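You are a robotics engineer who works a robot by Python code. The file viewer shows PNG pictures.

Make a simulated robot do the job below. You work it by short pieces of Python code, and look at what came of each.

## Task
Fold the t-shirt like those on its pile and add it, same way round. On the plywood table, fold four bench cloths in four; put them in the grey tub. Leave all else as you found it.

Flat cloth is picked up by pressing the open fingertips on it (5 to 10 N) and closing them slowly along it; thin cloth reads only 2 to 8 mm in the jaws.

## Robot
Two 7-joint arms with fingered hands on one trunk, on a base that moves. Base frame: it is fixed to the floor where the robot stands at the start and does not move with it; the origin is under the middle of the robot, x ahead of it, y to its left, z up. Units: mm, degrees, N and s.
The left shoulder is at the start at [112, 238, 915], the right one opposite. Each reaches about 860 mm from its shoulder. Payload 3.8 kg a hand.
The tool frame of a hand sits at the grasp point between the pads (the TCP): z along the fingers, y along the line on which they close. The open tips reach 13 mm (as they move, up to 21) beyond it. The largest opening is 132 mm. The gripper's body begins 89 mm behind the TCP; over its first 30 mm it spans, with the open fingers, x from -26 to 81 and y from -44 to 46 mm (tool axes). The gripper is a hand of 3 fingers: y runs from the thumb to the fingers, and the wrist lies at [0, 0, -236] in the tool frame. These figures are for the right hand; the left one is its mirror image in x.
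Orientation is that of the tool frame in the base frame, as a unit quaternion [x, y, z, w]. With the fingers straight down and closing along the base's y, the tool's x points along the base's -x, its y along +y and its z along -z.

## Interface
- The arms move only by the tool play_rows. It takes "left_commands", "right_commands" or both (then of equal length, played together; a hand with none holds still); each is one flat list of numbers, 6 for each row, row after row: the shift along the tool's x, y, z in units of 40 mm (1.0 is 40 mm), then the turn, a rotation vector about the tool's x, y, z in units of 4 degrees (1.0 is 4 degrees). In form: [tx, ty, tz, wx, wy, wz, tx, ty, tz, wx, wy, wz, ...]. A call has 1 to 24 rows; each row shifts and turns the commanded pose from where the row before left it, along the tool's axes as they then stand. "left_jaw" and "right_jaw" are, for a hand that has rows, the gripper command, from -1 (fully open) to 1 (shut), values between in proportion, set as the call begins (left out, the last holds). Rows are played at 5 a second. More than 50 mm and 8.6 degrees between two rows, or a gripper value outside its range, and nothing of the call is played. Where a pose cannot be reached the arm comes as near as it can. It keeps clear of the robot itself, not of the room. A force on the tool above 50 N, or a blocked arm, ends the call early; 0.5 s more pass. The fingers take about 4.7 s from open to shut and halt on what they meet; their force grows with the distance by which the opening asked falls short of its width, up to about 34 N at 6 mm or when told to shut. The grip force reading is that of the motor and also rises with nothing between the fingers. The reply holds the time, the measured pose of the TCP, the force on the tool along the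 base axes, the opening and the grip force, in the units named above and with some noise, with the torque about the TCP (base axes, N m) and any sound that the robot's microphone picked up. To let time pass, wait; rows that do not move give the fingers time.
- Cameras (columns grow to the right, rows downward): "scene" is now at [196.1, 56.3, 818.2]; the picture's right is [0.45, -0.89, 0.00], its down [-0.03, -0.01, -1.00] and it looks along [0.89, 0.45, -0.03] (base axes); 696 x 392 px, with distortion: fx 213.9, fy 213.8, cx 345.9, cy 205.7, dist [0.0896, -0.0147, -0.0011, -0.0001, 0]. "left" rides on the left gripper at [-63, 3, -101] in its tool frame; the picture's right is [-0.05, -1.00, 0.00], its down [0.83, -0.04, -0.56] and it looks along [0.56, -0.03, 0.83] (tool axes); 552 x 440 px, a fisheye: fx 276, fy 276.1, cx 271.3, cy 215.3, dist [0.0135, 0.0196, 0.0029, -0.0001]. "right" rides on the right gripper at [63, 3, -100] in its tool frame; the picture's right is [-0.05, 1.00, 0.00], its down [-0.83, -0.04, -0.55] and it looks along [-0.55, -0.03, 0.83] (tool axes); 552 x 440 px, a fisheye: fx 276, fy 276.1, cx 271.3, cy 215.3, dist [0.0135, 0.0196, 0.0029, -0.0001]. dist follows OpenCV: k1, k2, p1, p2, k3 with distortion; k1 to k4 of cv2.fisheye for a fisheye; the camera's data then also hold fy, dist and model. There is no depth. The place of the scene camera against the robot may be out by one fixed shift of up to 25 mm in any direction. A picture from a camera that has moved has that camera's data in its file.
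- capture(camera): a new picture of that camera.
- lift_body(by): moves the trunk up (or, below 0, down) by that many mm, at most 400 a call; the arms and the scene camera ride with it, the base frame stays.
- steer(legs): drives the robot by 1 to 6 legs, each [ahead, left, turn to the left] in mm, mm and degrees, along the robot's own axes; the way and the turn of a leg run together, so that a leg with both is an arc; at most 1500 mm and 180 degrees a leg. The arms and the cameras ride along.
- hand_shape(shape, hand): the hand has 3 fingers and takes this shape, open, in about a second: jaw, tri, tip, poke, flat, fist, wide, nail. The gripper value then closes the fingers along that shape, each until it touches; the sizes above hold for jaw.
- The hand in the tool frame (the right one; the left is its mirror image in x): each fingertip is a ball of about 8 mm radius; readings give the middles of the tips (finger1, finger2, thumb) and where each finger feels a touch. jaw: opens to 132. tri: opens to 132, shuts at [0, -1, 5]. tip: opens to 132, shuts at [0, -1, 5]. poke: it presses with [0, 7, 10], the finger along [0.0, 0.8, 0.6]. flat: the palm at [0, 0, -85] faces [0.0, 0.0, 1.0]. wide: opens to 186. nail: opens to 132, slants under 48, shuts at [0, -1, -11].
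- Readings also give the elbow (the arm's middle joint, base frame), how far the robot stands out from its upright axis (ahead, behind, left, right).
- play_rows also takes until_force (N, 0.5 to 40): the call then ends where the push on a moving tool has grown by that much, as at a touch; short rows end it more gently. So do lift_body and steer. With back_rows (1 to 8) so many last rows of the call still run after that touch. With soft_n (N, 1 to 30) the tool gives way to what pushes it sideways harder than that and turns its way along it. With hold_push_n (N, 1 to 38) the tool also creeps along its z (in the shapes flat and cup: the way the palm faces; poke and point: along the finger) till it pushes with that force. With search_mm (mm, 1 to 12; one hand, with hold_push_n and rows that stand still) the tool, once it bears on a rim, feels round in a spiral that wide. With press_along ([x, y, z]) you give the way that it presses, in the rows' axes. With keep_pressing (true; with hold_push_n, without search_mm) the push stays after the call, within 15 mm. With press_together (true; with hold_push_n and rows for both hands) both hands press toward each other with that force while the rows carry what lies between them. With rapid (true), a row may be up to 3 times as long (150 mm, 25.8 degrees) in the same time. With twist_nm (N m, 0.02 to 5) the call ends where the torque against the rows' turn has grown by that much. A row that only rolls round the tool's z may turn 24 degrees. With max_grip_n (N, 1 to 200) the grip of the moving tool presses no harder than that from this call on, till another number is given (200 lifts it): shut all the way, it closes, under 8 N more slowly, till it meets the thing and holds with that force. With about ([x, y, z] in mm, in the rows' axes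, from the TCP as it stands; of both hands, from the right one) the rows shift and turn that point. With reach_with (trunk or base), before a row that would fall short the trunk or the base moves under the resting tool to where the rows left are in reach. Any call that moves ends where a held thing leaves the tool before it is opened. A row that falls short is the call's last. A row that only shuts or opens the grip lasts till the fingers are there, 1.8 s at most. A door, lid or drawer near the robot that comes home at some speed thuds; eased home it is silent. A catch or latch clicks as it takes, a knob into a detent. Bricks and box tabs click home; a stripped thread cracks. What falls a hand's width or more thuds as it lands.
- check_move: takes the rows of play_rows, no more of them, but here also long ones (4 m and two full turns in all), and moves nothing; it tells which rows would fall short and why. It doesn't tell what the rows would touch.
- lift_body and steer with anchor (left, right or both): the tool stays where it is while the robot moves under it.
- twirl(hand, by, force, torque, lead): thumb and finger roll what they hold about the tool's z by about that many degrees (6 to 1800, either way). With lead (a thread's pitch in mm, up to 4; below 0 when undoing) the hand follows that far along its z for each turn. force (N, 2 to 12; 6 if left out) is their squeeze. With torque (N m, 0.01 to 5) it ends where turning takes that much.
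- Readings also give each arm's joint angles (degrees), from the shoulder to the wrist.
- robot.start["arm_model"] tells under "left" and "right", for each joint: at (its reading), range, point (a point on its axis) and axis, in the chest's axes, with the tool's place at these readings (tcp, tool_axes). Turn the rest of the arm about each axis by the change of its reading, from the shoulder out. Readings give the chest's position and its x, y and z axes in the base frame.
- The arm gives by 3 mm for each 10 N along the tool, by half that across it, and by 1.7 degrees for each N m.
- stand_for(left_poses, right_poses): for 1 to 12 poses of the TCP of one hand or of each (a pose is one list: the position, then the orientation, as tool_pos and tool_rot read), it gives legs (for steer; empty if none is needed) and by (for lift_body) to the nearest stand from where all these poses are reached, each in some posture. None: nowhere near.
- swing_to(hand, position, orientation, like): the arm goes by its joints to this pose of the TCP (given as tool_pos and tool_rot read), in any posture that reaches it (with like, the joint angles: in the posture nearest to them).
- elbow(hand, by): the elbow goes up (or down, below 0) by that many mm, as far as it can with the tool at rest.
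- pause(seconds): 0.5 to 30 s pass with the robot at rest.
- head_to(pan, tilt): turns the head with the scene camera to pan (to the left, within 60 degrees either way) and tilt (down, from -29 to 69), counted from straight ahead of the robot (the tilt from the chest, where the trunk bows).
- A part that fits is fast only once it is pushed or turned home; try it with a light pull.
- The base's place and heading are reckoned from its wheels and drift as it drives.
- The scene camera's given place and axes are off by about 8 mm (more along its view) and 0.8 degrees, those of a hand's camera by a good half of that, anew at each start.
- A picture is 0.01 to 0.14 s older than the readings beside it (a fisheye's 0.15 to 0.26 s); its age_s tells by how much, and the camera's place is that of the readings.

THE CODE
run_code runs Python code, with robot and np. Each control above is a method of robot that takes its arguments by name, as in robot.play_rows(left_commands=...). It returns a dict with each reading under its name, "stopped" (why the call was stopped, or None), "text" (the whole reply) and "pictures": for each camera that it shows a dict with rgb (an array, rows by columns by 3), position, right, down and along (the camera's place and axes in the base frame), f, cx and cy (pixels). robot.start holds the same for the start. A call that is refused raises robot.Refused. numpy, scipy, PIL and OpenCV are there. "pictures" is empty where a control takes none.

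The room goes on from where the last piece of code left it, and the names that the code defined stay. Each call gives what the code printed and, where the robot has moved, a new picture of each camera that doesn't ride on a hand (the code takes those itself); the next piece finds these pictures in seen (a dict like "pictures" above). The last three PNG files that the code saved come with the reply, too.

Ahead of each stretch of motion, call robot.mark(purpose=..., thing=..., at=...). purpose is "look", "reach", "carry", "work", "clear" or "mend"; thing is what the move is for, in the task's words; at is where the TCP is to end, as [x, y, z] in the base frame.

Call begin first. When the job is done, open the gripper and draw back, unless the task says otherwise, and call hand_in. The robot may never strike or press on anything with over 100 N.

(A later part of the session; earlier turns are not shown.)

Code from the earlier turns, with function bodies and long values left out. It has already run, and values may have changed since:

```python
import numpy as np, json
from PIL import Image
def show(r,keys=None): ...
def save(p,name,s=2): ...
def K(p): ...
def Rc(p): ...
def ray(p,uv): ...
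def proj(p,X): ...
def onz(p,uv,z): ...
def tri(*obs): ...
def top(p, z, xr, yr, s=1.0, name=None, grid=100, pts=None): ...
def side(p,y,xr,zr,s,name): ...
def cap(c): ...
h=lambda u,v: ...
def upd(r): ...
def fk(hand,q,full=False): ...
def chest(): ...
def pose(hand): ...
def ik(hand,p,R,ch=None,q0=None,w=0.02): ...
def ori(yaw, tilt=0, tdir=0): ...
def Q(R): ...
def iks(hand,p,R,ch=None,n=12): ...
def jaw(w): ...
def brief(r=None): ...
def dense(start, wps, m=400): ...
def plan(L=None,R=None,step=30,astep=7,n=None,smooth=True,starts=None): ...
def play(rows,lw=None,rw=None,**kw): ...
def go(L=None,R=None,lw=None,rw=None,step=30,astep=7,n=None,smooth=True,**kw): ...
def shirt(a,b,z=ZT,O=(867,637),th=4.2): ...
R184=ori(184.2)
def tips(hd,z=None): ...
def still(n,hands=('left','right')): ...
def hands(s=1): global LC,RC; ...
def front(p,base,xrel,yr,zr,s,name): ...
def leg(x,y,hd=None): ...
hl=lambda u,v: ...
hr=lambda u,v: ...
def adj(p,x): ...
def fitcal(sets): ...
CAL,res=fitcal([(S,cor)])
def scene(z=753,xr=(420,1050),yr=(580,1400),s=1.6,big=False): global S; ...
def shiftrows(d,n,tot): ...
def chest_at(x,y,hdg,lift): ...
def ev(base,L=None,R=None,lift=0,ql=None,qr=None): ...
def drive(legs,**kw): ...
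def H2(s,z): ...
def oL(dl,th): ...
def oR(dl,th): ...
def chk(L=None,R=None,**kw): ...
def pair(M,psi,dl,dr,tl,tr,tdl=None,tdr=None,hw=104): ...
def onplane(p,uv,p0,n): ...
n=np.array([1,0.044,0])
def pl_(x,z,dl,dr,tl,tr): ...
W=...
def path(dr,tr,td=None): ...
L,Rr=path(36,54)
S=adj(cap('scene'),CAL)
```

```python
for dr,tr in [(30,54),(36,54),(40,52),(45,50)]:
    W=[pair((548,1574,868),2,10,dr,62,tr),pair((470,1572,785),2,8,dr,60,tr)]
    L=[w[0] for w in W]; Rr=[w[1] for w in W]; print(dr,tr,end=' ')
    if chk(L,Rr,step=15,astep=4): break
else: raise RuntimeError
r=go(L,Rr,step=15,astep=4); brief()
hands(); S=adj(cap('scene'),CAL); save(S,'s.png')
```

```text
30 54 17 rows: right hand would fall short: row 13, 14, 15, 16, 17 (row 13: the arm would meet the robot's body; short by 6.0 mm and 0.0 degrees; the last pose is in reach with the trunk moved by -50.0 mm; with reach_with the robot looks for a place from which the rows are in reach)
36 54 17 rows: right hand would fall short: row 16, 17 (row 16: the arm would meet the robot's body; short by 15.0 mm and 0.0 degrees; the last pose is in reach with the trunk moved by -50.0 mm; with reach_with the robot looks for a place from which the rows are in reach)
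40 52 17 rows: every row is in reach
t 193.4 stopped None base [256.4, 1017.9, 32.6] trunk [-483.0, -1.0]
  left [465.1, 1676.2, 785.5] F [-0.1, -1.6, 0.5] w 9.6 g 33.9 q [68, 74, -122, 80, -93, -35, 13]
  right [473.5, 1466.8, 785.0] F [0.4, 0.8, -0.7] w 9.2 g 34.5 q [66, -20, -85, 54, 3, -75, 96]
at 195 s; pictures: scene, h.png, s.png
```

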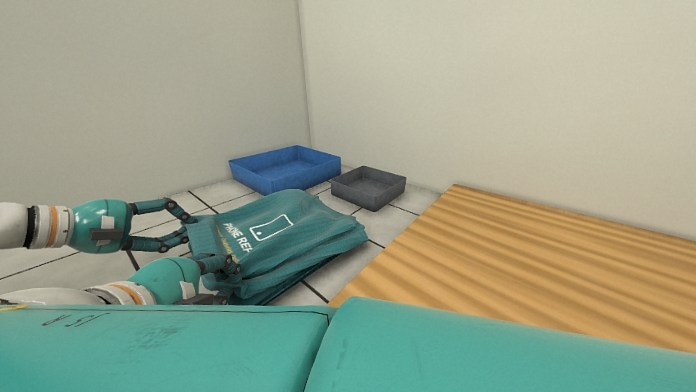

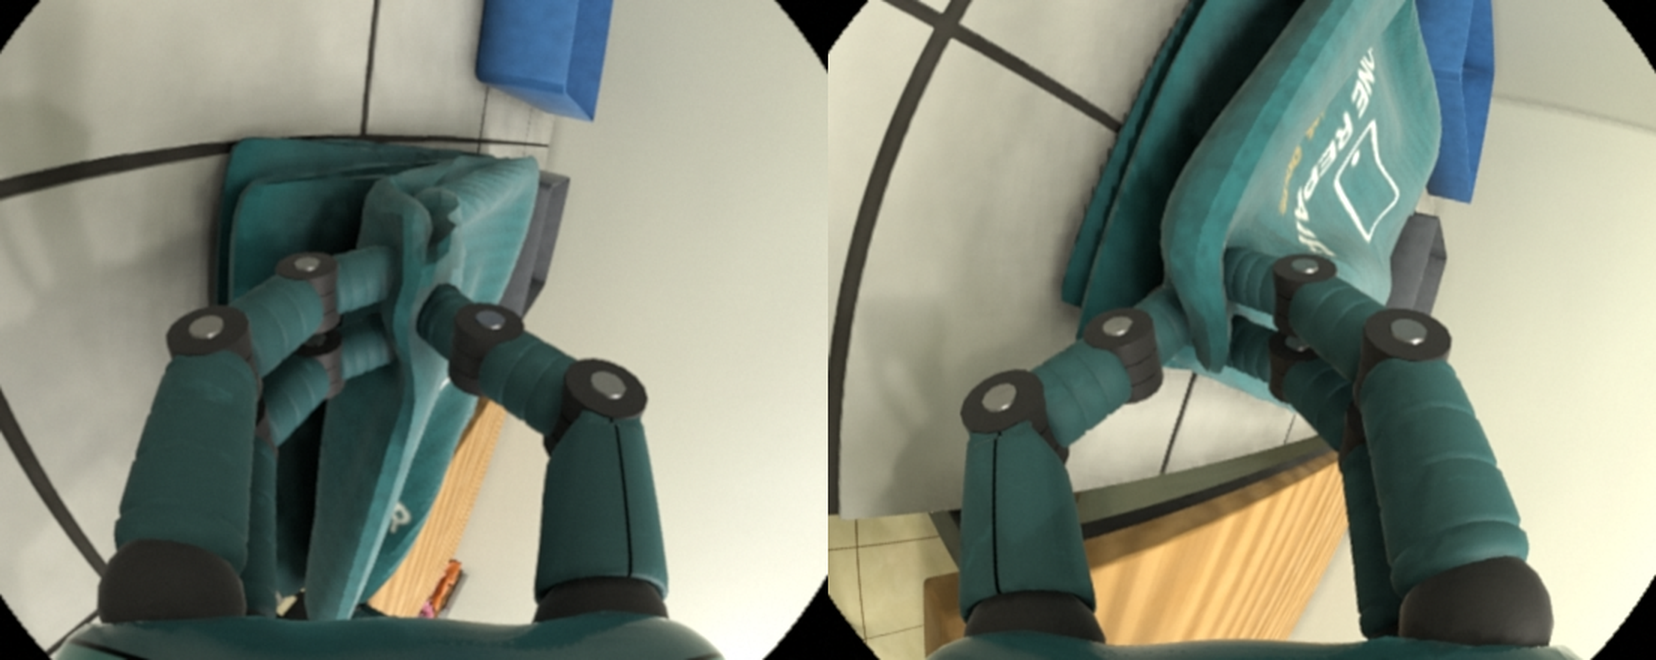

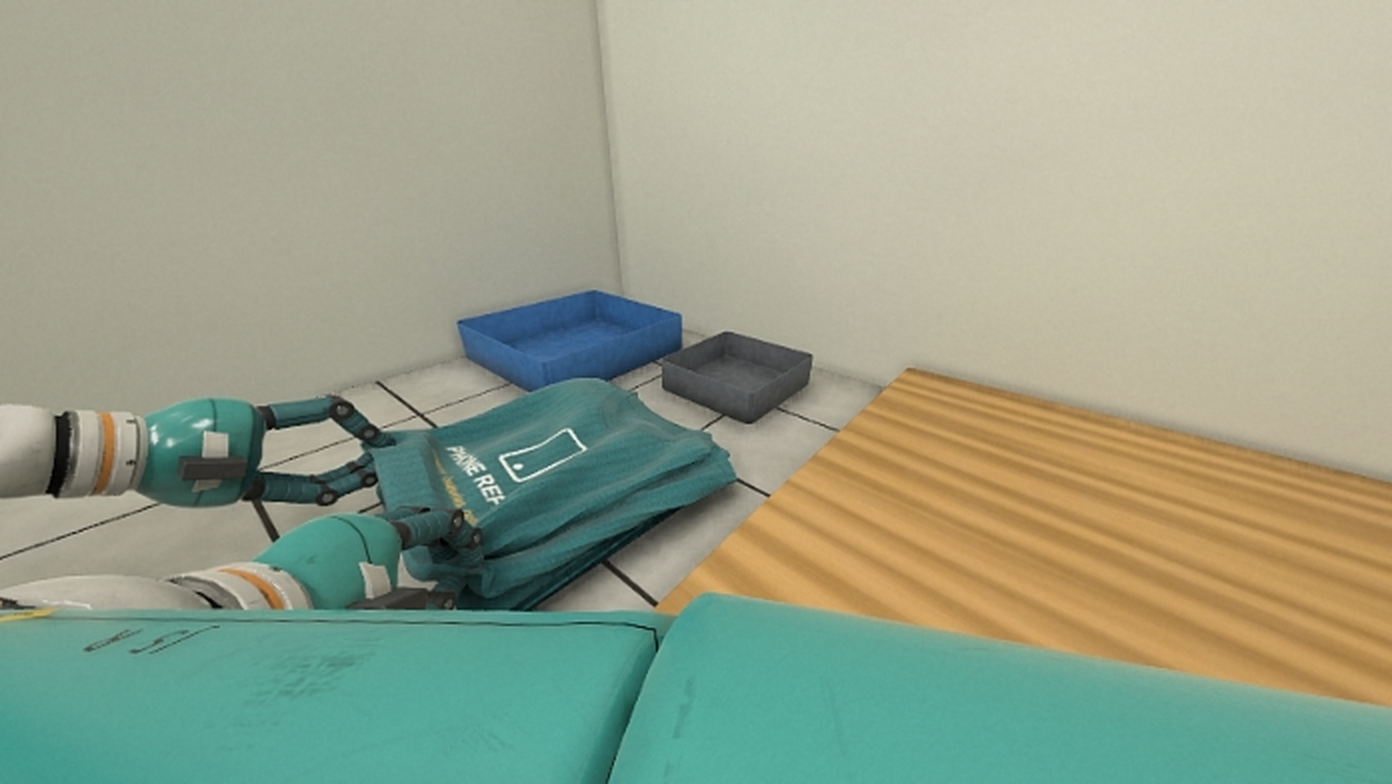

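```python
pl,Rl=pose('left'); pr,Rr_=pose('right')
L=[(pl+[0,0,-16],Rl)]; Rr=[(pr+[0,0,-16],Rr_)]
chk(L,Rr,n=2)
go(L,Rr,n=2); brief()
robot.mark(purpose='clear',thing='t-shirt',at=[400,1430,770])
play(still(6),lw=40,rw=40); brief()
hands()
drive([[-75,10,0]])
S=adj(cap('scene'),CAL); save(S,'s.png')
```

```text
2 rows: right hand would fall short: row 1, 2 (row 1: the arm would meet the robot's body; short by 6.0 mm and 0.0 degrees; the last pose is in reach with the trunk moved by -50.0 mm; with reach_with the robot looks for a place from which the rows are in reach)
t 195.7 stopped None base [256.3, 1017.9, 32.6] trunk [-483.0, -1.0]
  left [465.4, 1676.3, 777.8] F [-0.4, -1.6, 0.6] w 9.6 g 34.1 q [67, 73, -122, 78, -93, -35, 13]
  right [473.6, 1466.8, 783.0] F [0.1, 0.9, -0.9] w 9.2 g 34.5 q [66, -20, -85, 54, 3, -75, 96]
t 198.7 stopped None base [256.3, 1017.9, 32.6] trunk [-483.0, -1.0]
  left [464.5, 1675.6, 778.8] F [0.1, 0.2, 0.5] w 40.2 g 0.0 q [67, 73, -122, 79, -93, -35, 13]
  right [472.3, 1465.7, 784.4] F [-1.5, -1.4, -1.1] w 40.4 g 0.0 q [66, -20, -85, 55, 3, -76, 95]
t 200.1 stopped None base [182.8, 988.6, 32.9] trunk [-483.0, -1.0]
  left [393.8, 1644.4, 779.2] F [0.1, 0.4, 0.8] w 40.2 g 0.0 q [67, 73, -122, 79, -93, -35, 13]
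  right [402.3, 1434.1, 784.5] F [-1.7, -1.3, -1.2] w 40.4 g 0.0 q [66, -20, -85, 55, 3, -76, 95]
at 200 s; pictures: scene, h.png, s.png
```

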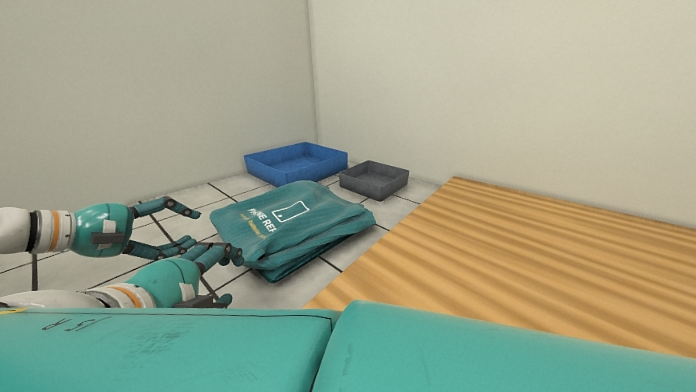

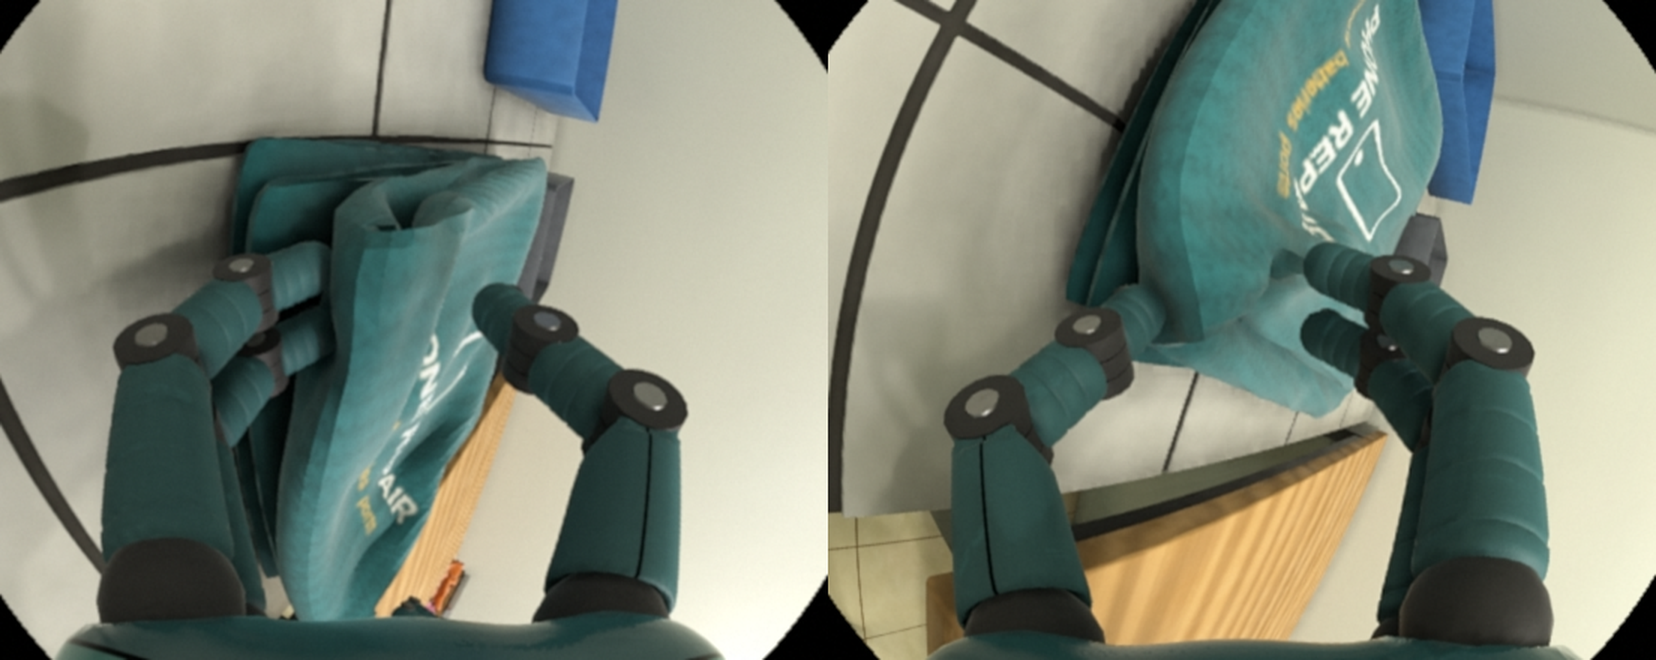

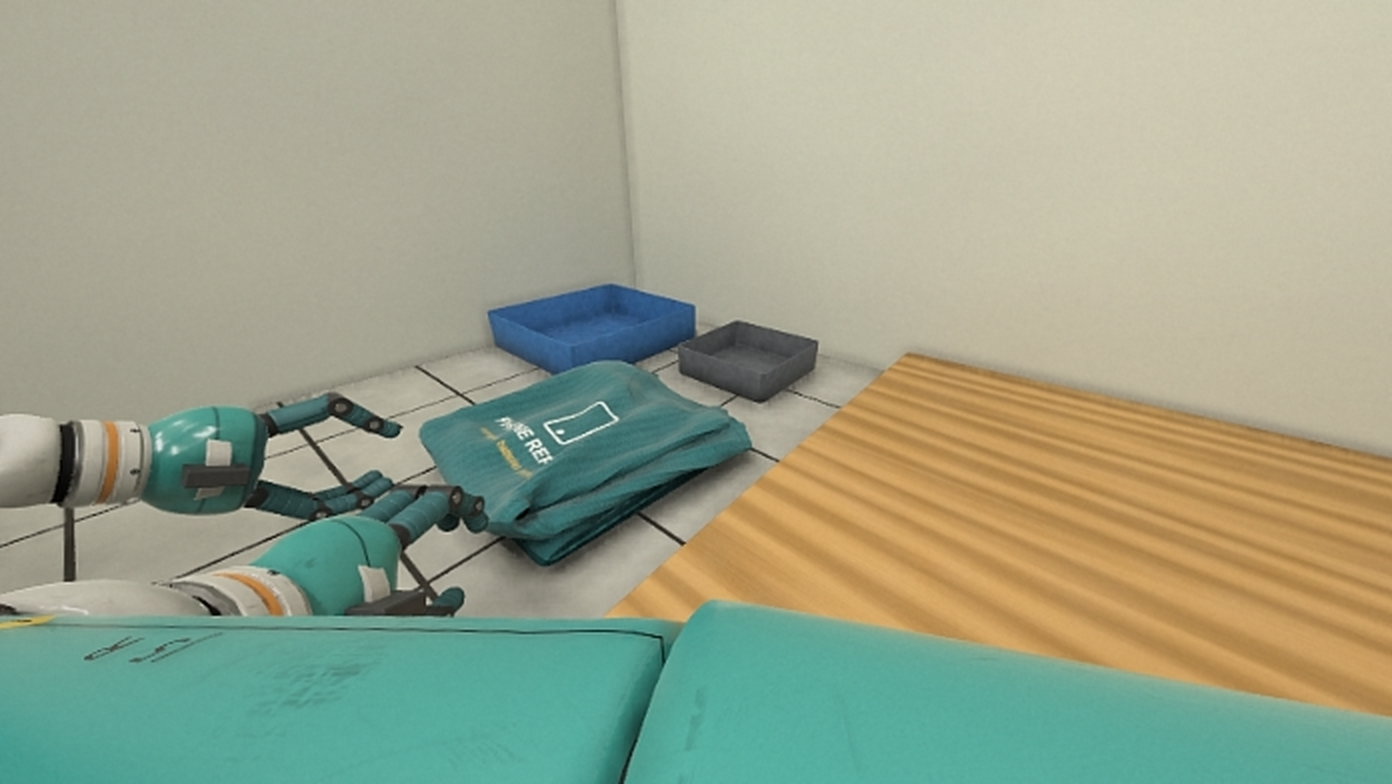

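```python
pl,Rl=pose('left'); pr,Rr_=pose('right')
L=[(pl+[-5,0,90],Rl),(np.array([520,1640,960.]),ori(190,25,10))]
Rr=[(pr+[10,-20,90],Rr_),(np.array([560,1200,960.]),ori(40,25,40))]
chk(L,Rr)
r=go(L,Rr,step=28); brief()
hands(); S=adj(cap('scene'),CAL); save(S,'s.png'); top(LC,760,(400,900),(1350,1800),2,'t.png',grid=50)
```

```text
13 rows: left hand would fall short: row 9, 10, 11, 12, 13 (row 9: joint 3, 5 at its end (1 is at the shoulder); short by 15.0 mm and 3.0 degrees; another posture of the arm reaches the last pose; with reach_with the robot looks for a place from which the rows are in reach)
t 203.1 stopped None base [182.5, 988.5, 32.9] trunk [-483.0, -1.0]
  left [428.8, 1644.0, 937.2] F [0.3, 0.6, 0.7] w 40.2 g 0.1 q [114, 80, -147, 93, -162, -10, 93]
  right [468.2, 1334.7, 940.8] F [-1.0, -1.3, -1.1] w 40.4 g 0.1 q [72, 4, -63, 100, 24, -104, 80]
at 203 s; pictures: scene, h.png, s.png, t.png
```

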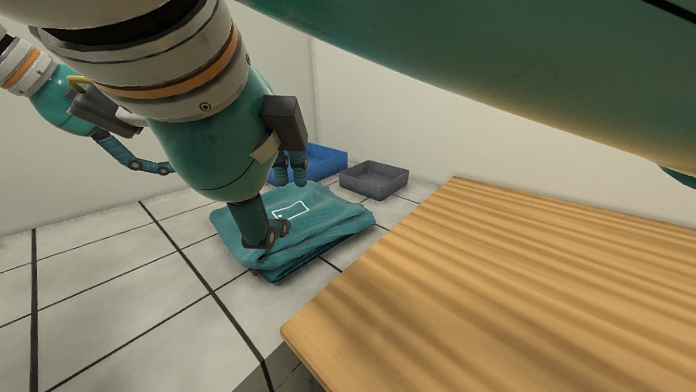

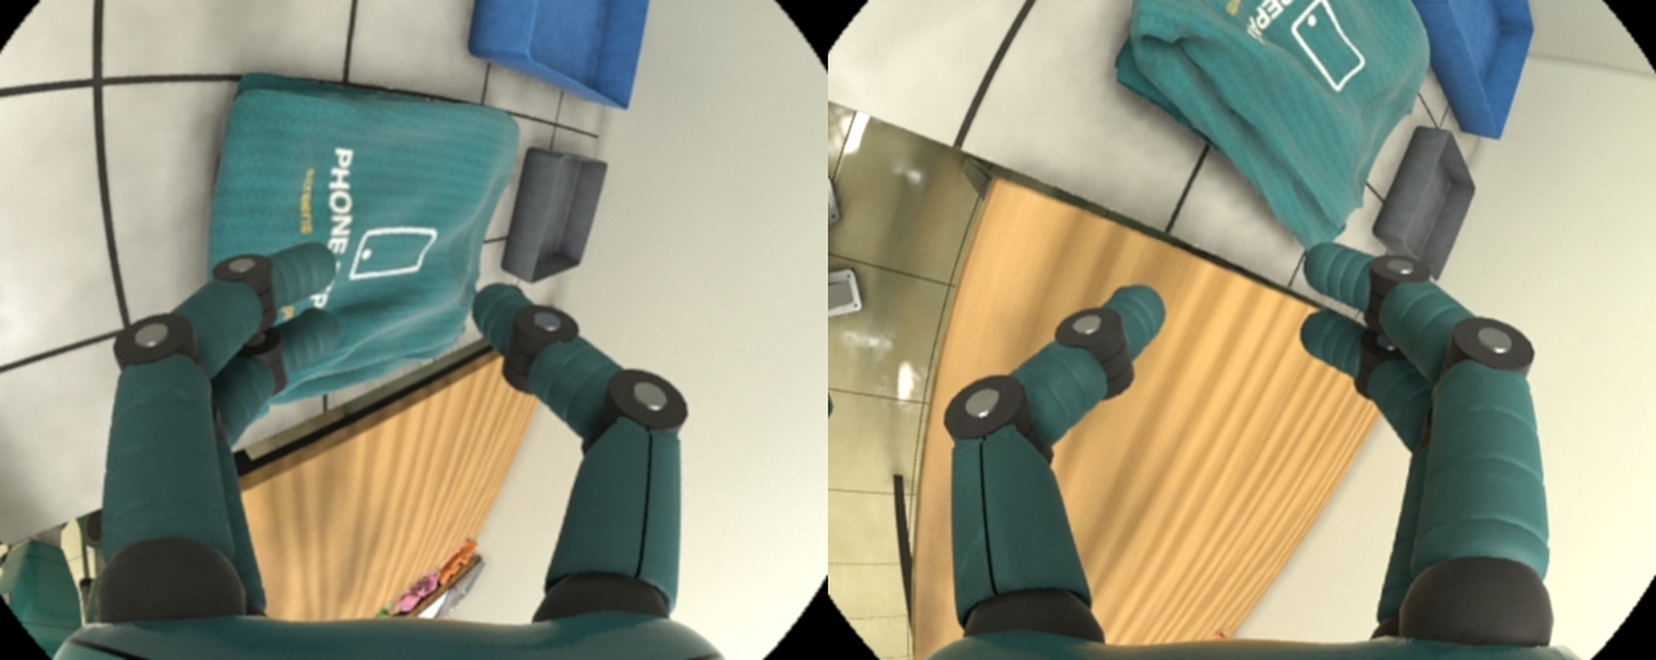

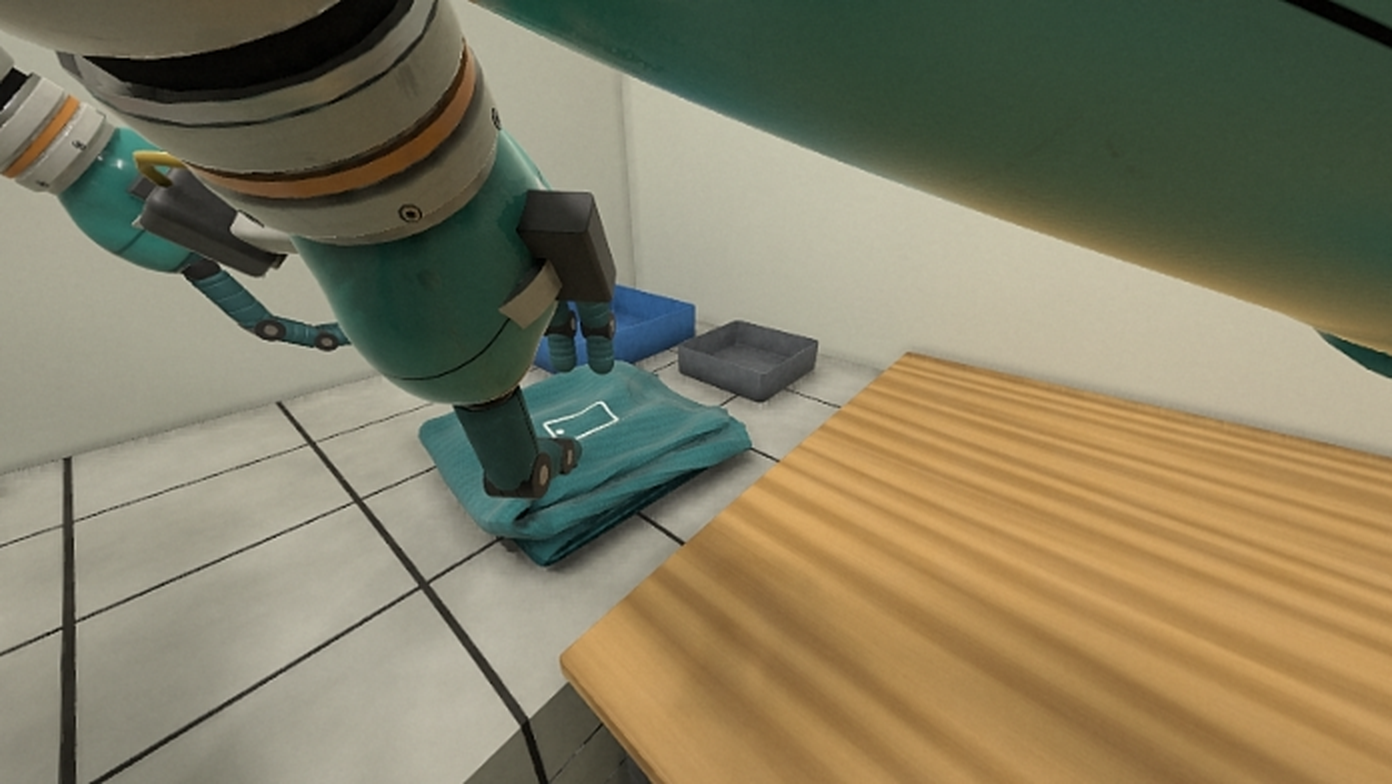

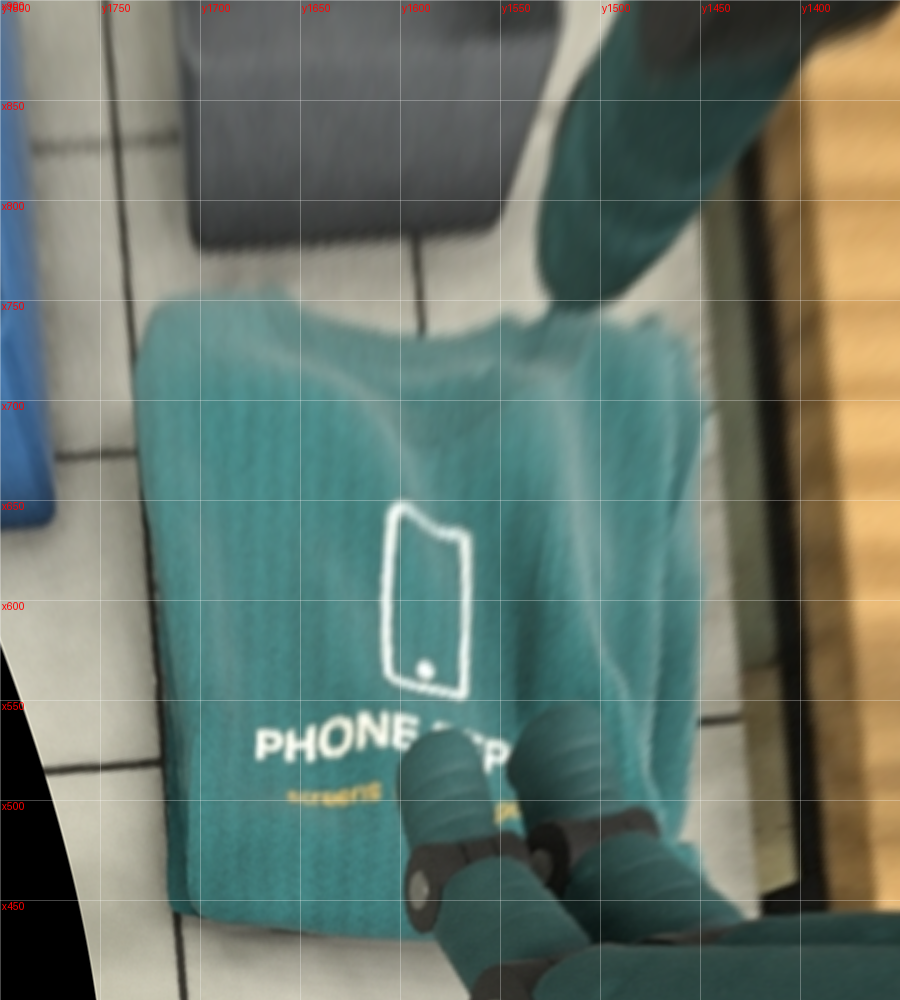

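```python
def mv(L=None,R=None,**kw):
    ck={k:v for k,v in kw.items() if k in('step','astep','smooth','n')}
    if not chk(L,R,**ck): raise RuntimeError('out of reach')
    r=go(L,R,**kw); brief()
    if r['stopped']: raise RuntimeError(r['stopped'])
robot.mark(purpose='look',thing='pile',at=[630,1640,930])
pL=[630,1640,930]; RLp=ori(190,25,35)
print(ik('left',pL,RLp,q0=[60,55,-65,60,-95,60,0]))
r=upd(robot.swing_to(hand='left',position=pL,orientation=Q(RLp),like=[60,55,-65,60,-95,60,0])); brief()
mv(R=[(np.array([640,960,930.]),ori(60,10,30))],step=35,rw=100)
hands(); S=adj(cap('scene'),CAL); save(S,'s.png'); top(LC,760,(400,900),(1350,1800),2,'t.png',grid=50)
```

```text
(array([  83.,   39.,  -67.,   35., -101.,   62.,   -9.]), 0.0)
t 206.5 stopped None base [182.5, 988.5, 32.9] trunk [-483.0, -1.0]
  left [630.6, 1640.0, 931.1] F [0.0, 0.2, 0.5] w 40.2 g 0.0 q [83, 40, -67, 36, -102, 62, -8]
  right [468.1, 1334.7, 940.8] F [-0.9, -1.5, -0.8] w 40.4 g 0.1 q [72, 4, -63, 100, 24, -104, 80]
12 rows: every row is in reach
t 209.4 stopped None base [182.5, 988.5, 32.9] trunk [-483.0, -1.0]
  left [630.5, 1639.9, 931.0] F [-0.1, 0.5, 0.6] w 40.2 g 0.2 q [83, 40, -67, 36, -102, 62, -8]
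  right [638.0, 958.8, 930.7] F [-0.6, -1.1, -0.3] w 100.1 g 0.0 q [53, 78, -47, 132, 76, -86, 39]
at 209 s; pictures: scene, h.png, s.png, t.png
```

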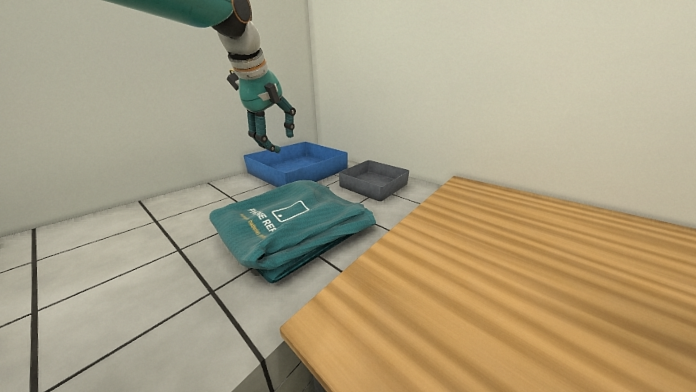

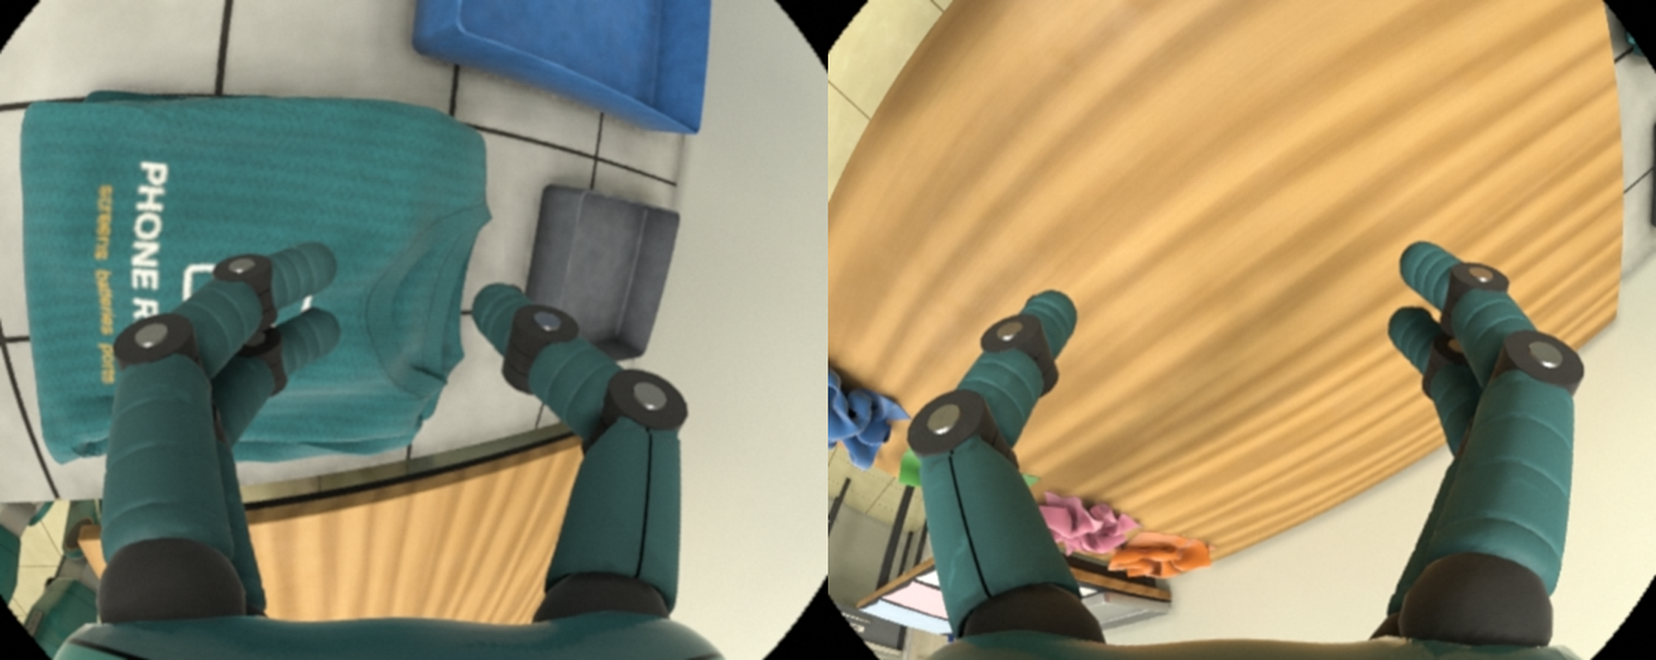

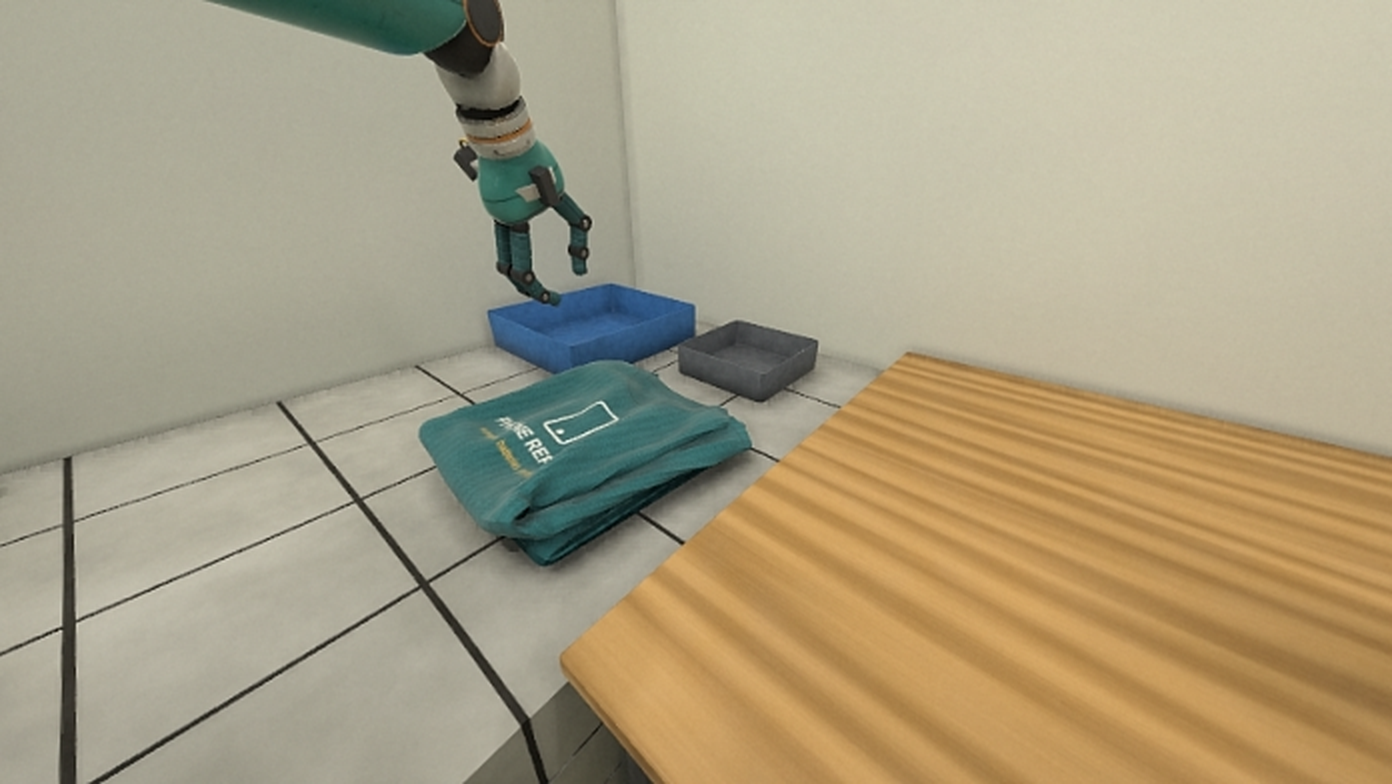

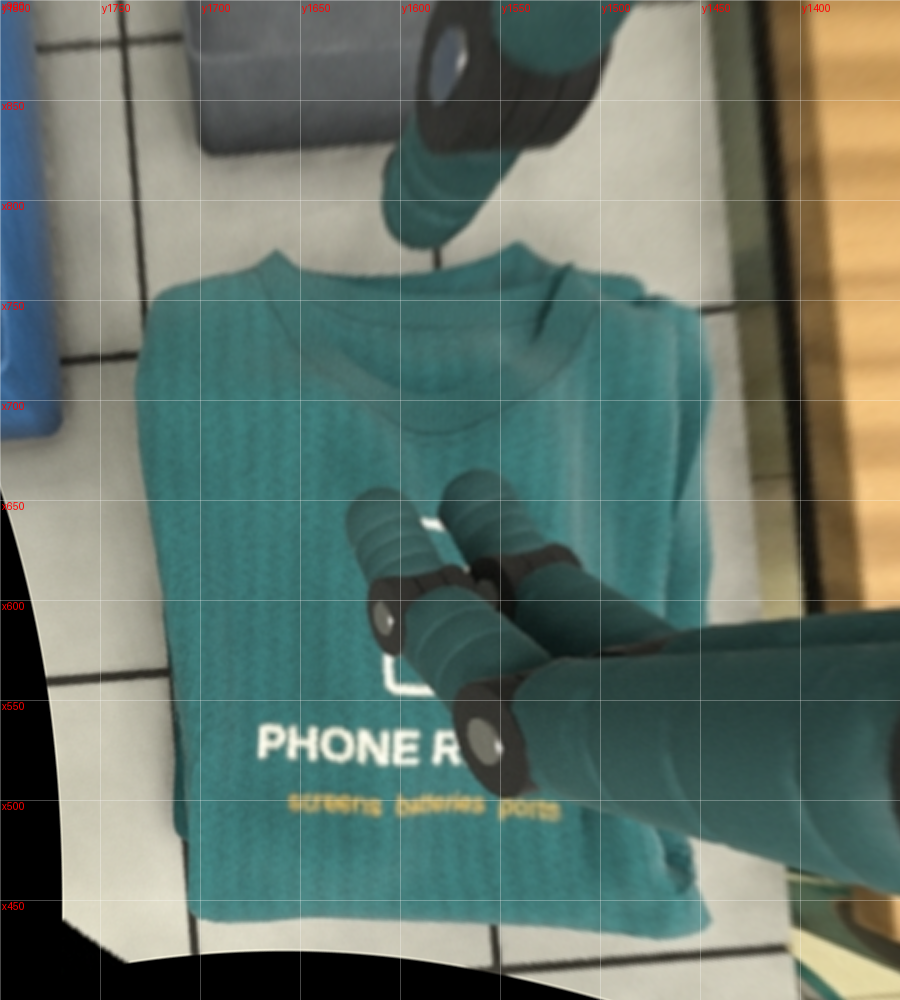

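```python
print('P',tri((S,h(505,421)),(LC,hl(153,168))))
print('icon bl',tri((S,h(545,420)),(LC,hl(186,268))))
print('NL',tri((S,h(420,428)),(LC,hl(26,104))))
print('NR',tri((S,h(483,529)),(LC,hl(62,462))))
print('colL',tri((S,h(657,377)),(LC,hl(491,217))))
print('tub NL',tri((S,h(679,346)),(LC,hl(586,190))),'FL',tri((S,h(738,321)),(LC,hl(680,213))),'FR',tri((S,h(818,340)),(LC,hl(640,357))))
print('tub NL bottom',tri((S,h(680,371)),(LC,hl(545,186))))
print('tile',tri((S,h(424,584)),(LC,hl(2,338))))
Image.fromarray(S['rgb']).crop((190,150,420,300)).resize((1380,900),Image.LANCZOS).save('c.png')
```

```text
P (array([ 529.6, 1666.2,  749.5]), [array([-1.,  0.]), array([2.1, 1.1])])
icon bl (array([ 557.2, 1605.2,  764.7]), [array([-1. ,  0.2]), array([2.2, 1.1])])
NL (array([ 443.6, 1703.7,  760.9]), [array([-0.8, -0.1]), array([1.6, 0.7])])
NR (array([ 434.2, 1456.4,  769. ]), [array([ 7.6, -1.3]), array([-9.7, -1.9])])
colL (array([ 799.2, 1660.6,  727.2]), [array([-0.1,  0.1]), array([0.4, 0.2])])
tub NL (array([ 896.9, 1707.3,  744.1]), [array([-0.5,  0.6]), array([1.7, 1. ])]) FL (array([1097.1, 1723.5,  741.5]), [array([-0.6,  1.1]), array([2.4, 1.3])]) FR (array([1096.1, 1520.8,  748.3]), [array([-0.8,  1.4]), array([2.3, 1.4])])
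tub NL bottom (array([ 891.5, 1702.6,  692.1]), [array([-0.9,  0.9]), array([2.7, 1.6])])
tile (array([ 374.7, 1521.7,  691.3]), [array([-0.3,  0. ]), array([0.3, 0.1])])
at 209 s; pictures: c.png
```

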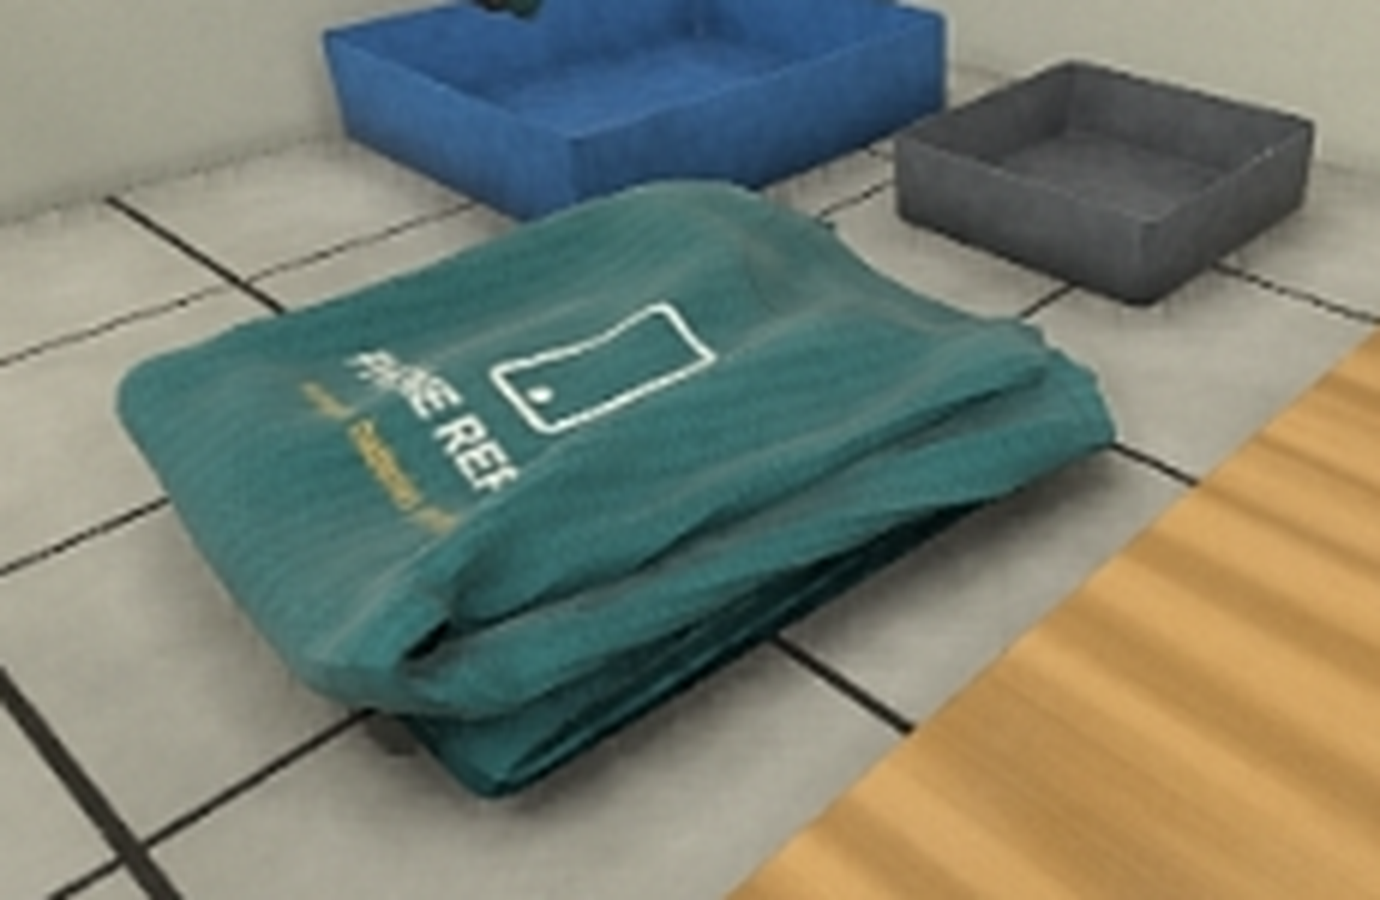

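```python
for uv,y in (((303,180),1700),((303,180),1670),((295,182),1700),((280,190),1700),((268,237),1500),((285,224),1500),((300,217),1510),((340,205),1510)):
    print(uv,y,onplane(S,uv,(0,y,0),np.array([0,1.,0])).round())
for base in [(182,988,33),(256,1018,33),(270,1020,20)]:
    for t in(25,40):
        ev(base,((690,1680,790),ori(125,t,38)),None,0,[70,50,-60,50,-100,50,-60])
        ev(base,((690,1680,790),ori(305,t,38)),None,0,[70,50,-60,50,-100,50,110])
```

```text
(303, 180) 1700 [ 724. 1700.  771.]
(303, 180) 1670 [ 704. 1670.  786.]
(295, 182) 1700 [ 693. 1700.  773.]
(280, 190) 1700 [ 637. 1700.  763.]
(268, 237) 1500 [ 493. 1500.  771.]
(285, 224) 1500 [ 535. 1500.  783.]
(300, 217) 1510 [ 580. 1510.  776.]
(340, 205) 1510 [ 713. 1510.  756.]
(182, 988, 33) 0:  l wrist[704, 295] [77, 24, -74, 11, -94, 41, -84] e75.4
(182, 988, 33) 0:  l wrist[704, 295] [77, 24, -76, 11, -92, 41, 96] e75.5
(182, 988, 33) 0:  l wrist[652, 290] [75, 23, -77, 11, -96, 27, -80] e43.8
(182, 988, 33) 0:  l wrist[652, 290] [75, 23, -78, 11, -95, 27, 100] e43.8
(256, 1018, 33) 0:  l wrist[625, 310] [76, 25, -69, 11, -96, 47, -87] e11.3
(256, 1018, 33) 0:  l wrist[625, 310] [76, 25, -68, 11, -97, 47, 92] e11.4
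(256, 1018, 33) 0:  l wrist[573, 306] [67, 38, -69, 43, -124, 35, -55] e0.0
(256, 1018, 33) 0:  l wrist[573, 306] [66, 38, -67, 43, -125, 36, 125] e0.0
(270, 1020, 20) 0:  l wrist[526, 446] [61, 58, -68, 55, -107, 48, -59] e0.0
(270, 1020, 20) 0:  l wrist[526, 446] [61, 58, -67, 55, -108, 49, 121] e0.0
(270, 1020, 20) 0:  l wrist[476, 430] [49, 62, -59, 70, -137, 40, -36] e0.0
(270, 1020, 20) 0:  l wrist[476, 430] [48, 61, -56, 70, -137, 41, 142] e0.0
at 209 s; pictures: none, as the robot has not moved
```

```python
robot.mark(purpose='work',thing='t-shirt',at=[690,1690,760])
pl,Rl=pose('left')
drive([leg(268,1012,20)],anchor='left')
Rp=ori(155,18,65)
mv(L=[(np.array([690,1688,795.]),Rp)],lw=70,step=20)
r=play(still(14,('left',)),hold_push_n=3); brief()
pl,_=pose('left')
mv(L=[(pl+[0,-8,55],Rp),(np.array([545,1505,840.]),R184),(np.array([540,1500,800.]),R184)],step=25)
hands()
```

```text
t 212.2 stopped None base [273.3, 1009.1, 19.5] trunk [-482.0, -1.0]
  left [633.8, 1637.0, 935.2] F [0.1, 0.0, 0.8] w 40.2 g 0.1 q [65, 83, -65, 91, -104, 59, 19]
  right [704.8, 879.1, 930.3] F [-0.9, -1.0, -0.3] w 100.1 g 0.1 q [54, 78, -47, 132, 76, -86, 39]
8 rows: every row is in reach
t 214.7 stopped None base [273.4, 1009.1, 19.5] trunk [-482.0, -1.0]
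  left [690.7, 1687.9, 799.2] F [-0.1, 0.2, 0.7] w 69.2 g 0.0 q [69, 49, -72, 35, -102, 60, -40]
  right [704.7, 879.0, 930.4] F [-0.6, -0.9, 0.0] w 100.1 g 0.0 q [54, 78, -47, 132, 76, -86, 39]
t 217.7 stopped None base [273.4, 1009.1, 19.5] trunk [-482.0, -1.0]
  left [690.9, 1690.7, 790.7] F [0.0, 0.1, 1.0] w 69.2 g 0.1 q [69, 47, -72, 31, -101, 58, -42]
  right [704.8, 879.0, 930.3] F [-0.7, -0.7, -0.3] w 100.1 g 0.1 q [54, 78, -47, 132, 76, -86, 39]
14 rows: every row is in reach
t 221.6 stopped None base [273.4, 1009.1, 19.5] trunk [-482.0, -1.0]
  left [539.0, 1500.6, 800.2] F [-0.2, 0.0, 0.8] w 69.4 g 0.0 q [57, 76, -70, 100, -99, 68, 22]
  right [705.4, 879.2, 932.6] F [-0.9, -1.1, -0.3] w 100.1 g 0.2 q [54, 78, -47, 132, 76, -87, 39]
at 222 s; pictures: scene, h.png
```

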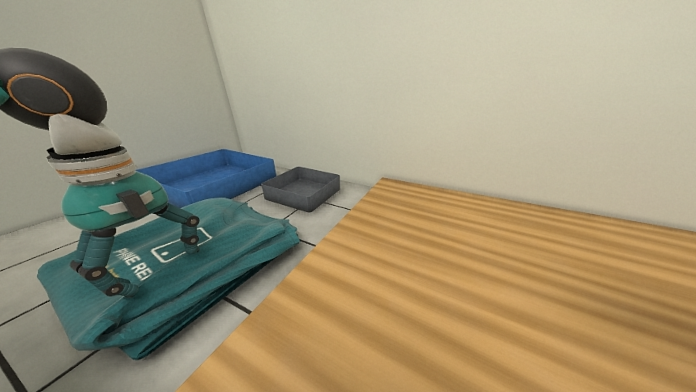

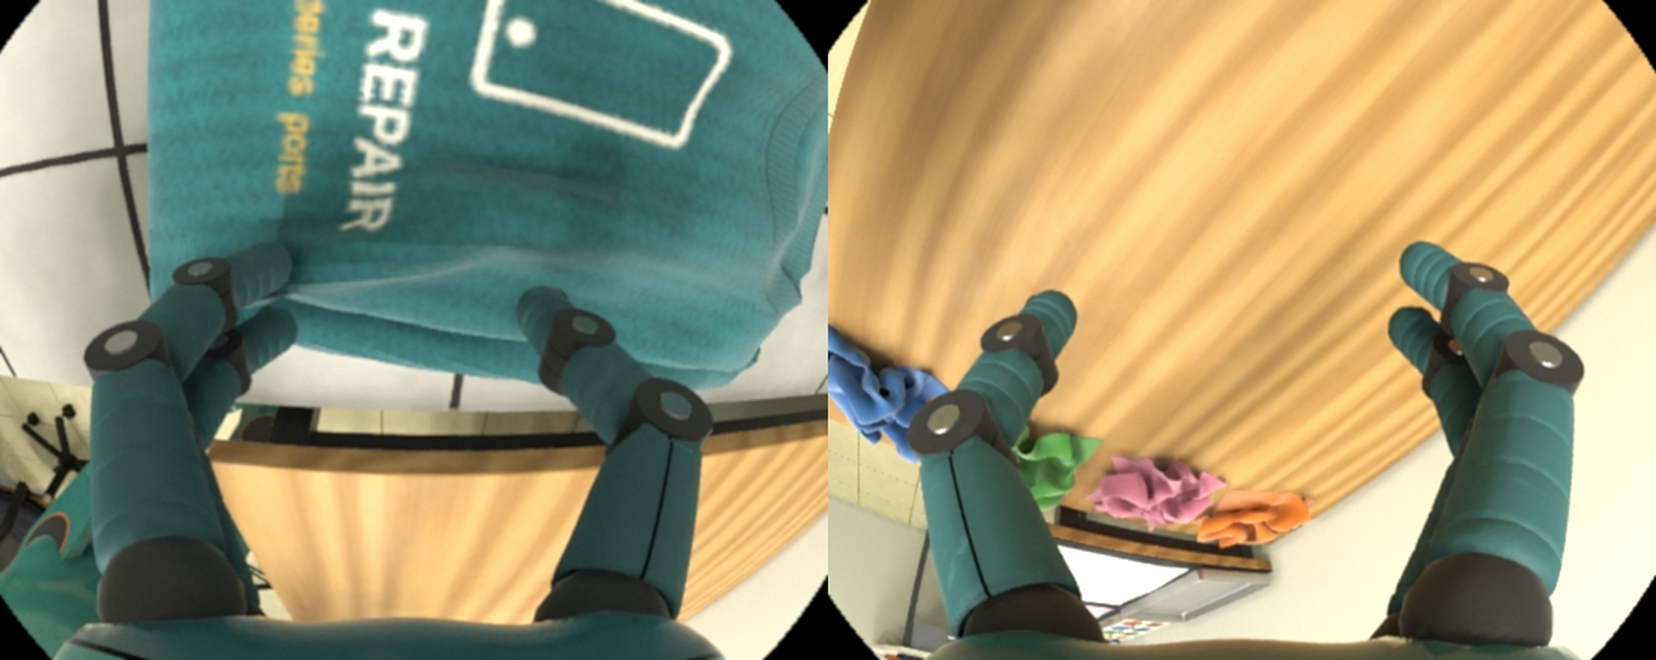

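```python
pl,_=pose('left')
r=go(L=[(pl+[0,0,-20],R184),(pl+[0,-20,-44],R184)],step=8,until_force=4); brief()
pl,_=pose('left')
mv(L=[(pl+[0,0,50],R184),(np.array([660,1660,840.]),Rp),(np.array([688,1684,800.]),Rp)],step=25)
S=adj(cap('scene'),CAL); hands()
Image.fromarray(S['rgb']).crop((20,130,350,380)).resize((1320,1000),Image.LANCZOS).save('c.png')
```

```text
STOPPED stopped in row 7 (left hand): the force on the tool changed by as much as was asked; the commanded pose now lies on the row's line, as far along as the tool got
t 224.4 stopped stopped in row 7 (left hand): the force on the tool changed by as much as was asked; the commanded pose now lies on the row's line, as far along as the tool got base [273.4, 1009.1, 19.5] trunk [-483.0, -1.0]
  left [539.8, 1486.5, 761.5] F [0.1, -0.6, 2.7] w 69.5 g 0.0 q [54, 72, -72, 98, -103, 65, 25]
  right [705.3, 879.0, 932.4] F [-0.6, -1.4, -0.2] w 100.1 g 0.0 q [54, 78, -47, 132, 76, -87, 39]
13 rows: every row is in reach
t 228.4 stopped None base [273.4, 1009.1, 19.5] trunk [-483.0, -1.0]
  left [686.8, 1686.0, 798.5] F [-0.1, 0.1, 1.0] w 70.7 g 0.0 q [68, 50, -70, 37, -104, 61, -39]
  right [705.4, 879.2, 932.5] F [-1.1, -1.1, -0.2] w 100.1 g 0.0 q [54, 78, -47, 132, 76, -87, 39]
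at 228 s; pictures: scene, h.png, c.png
```

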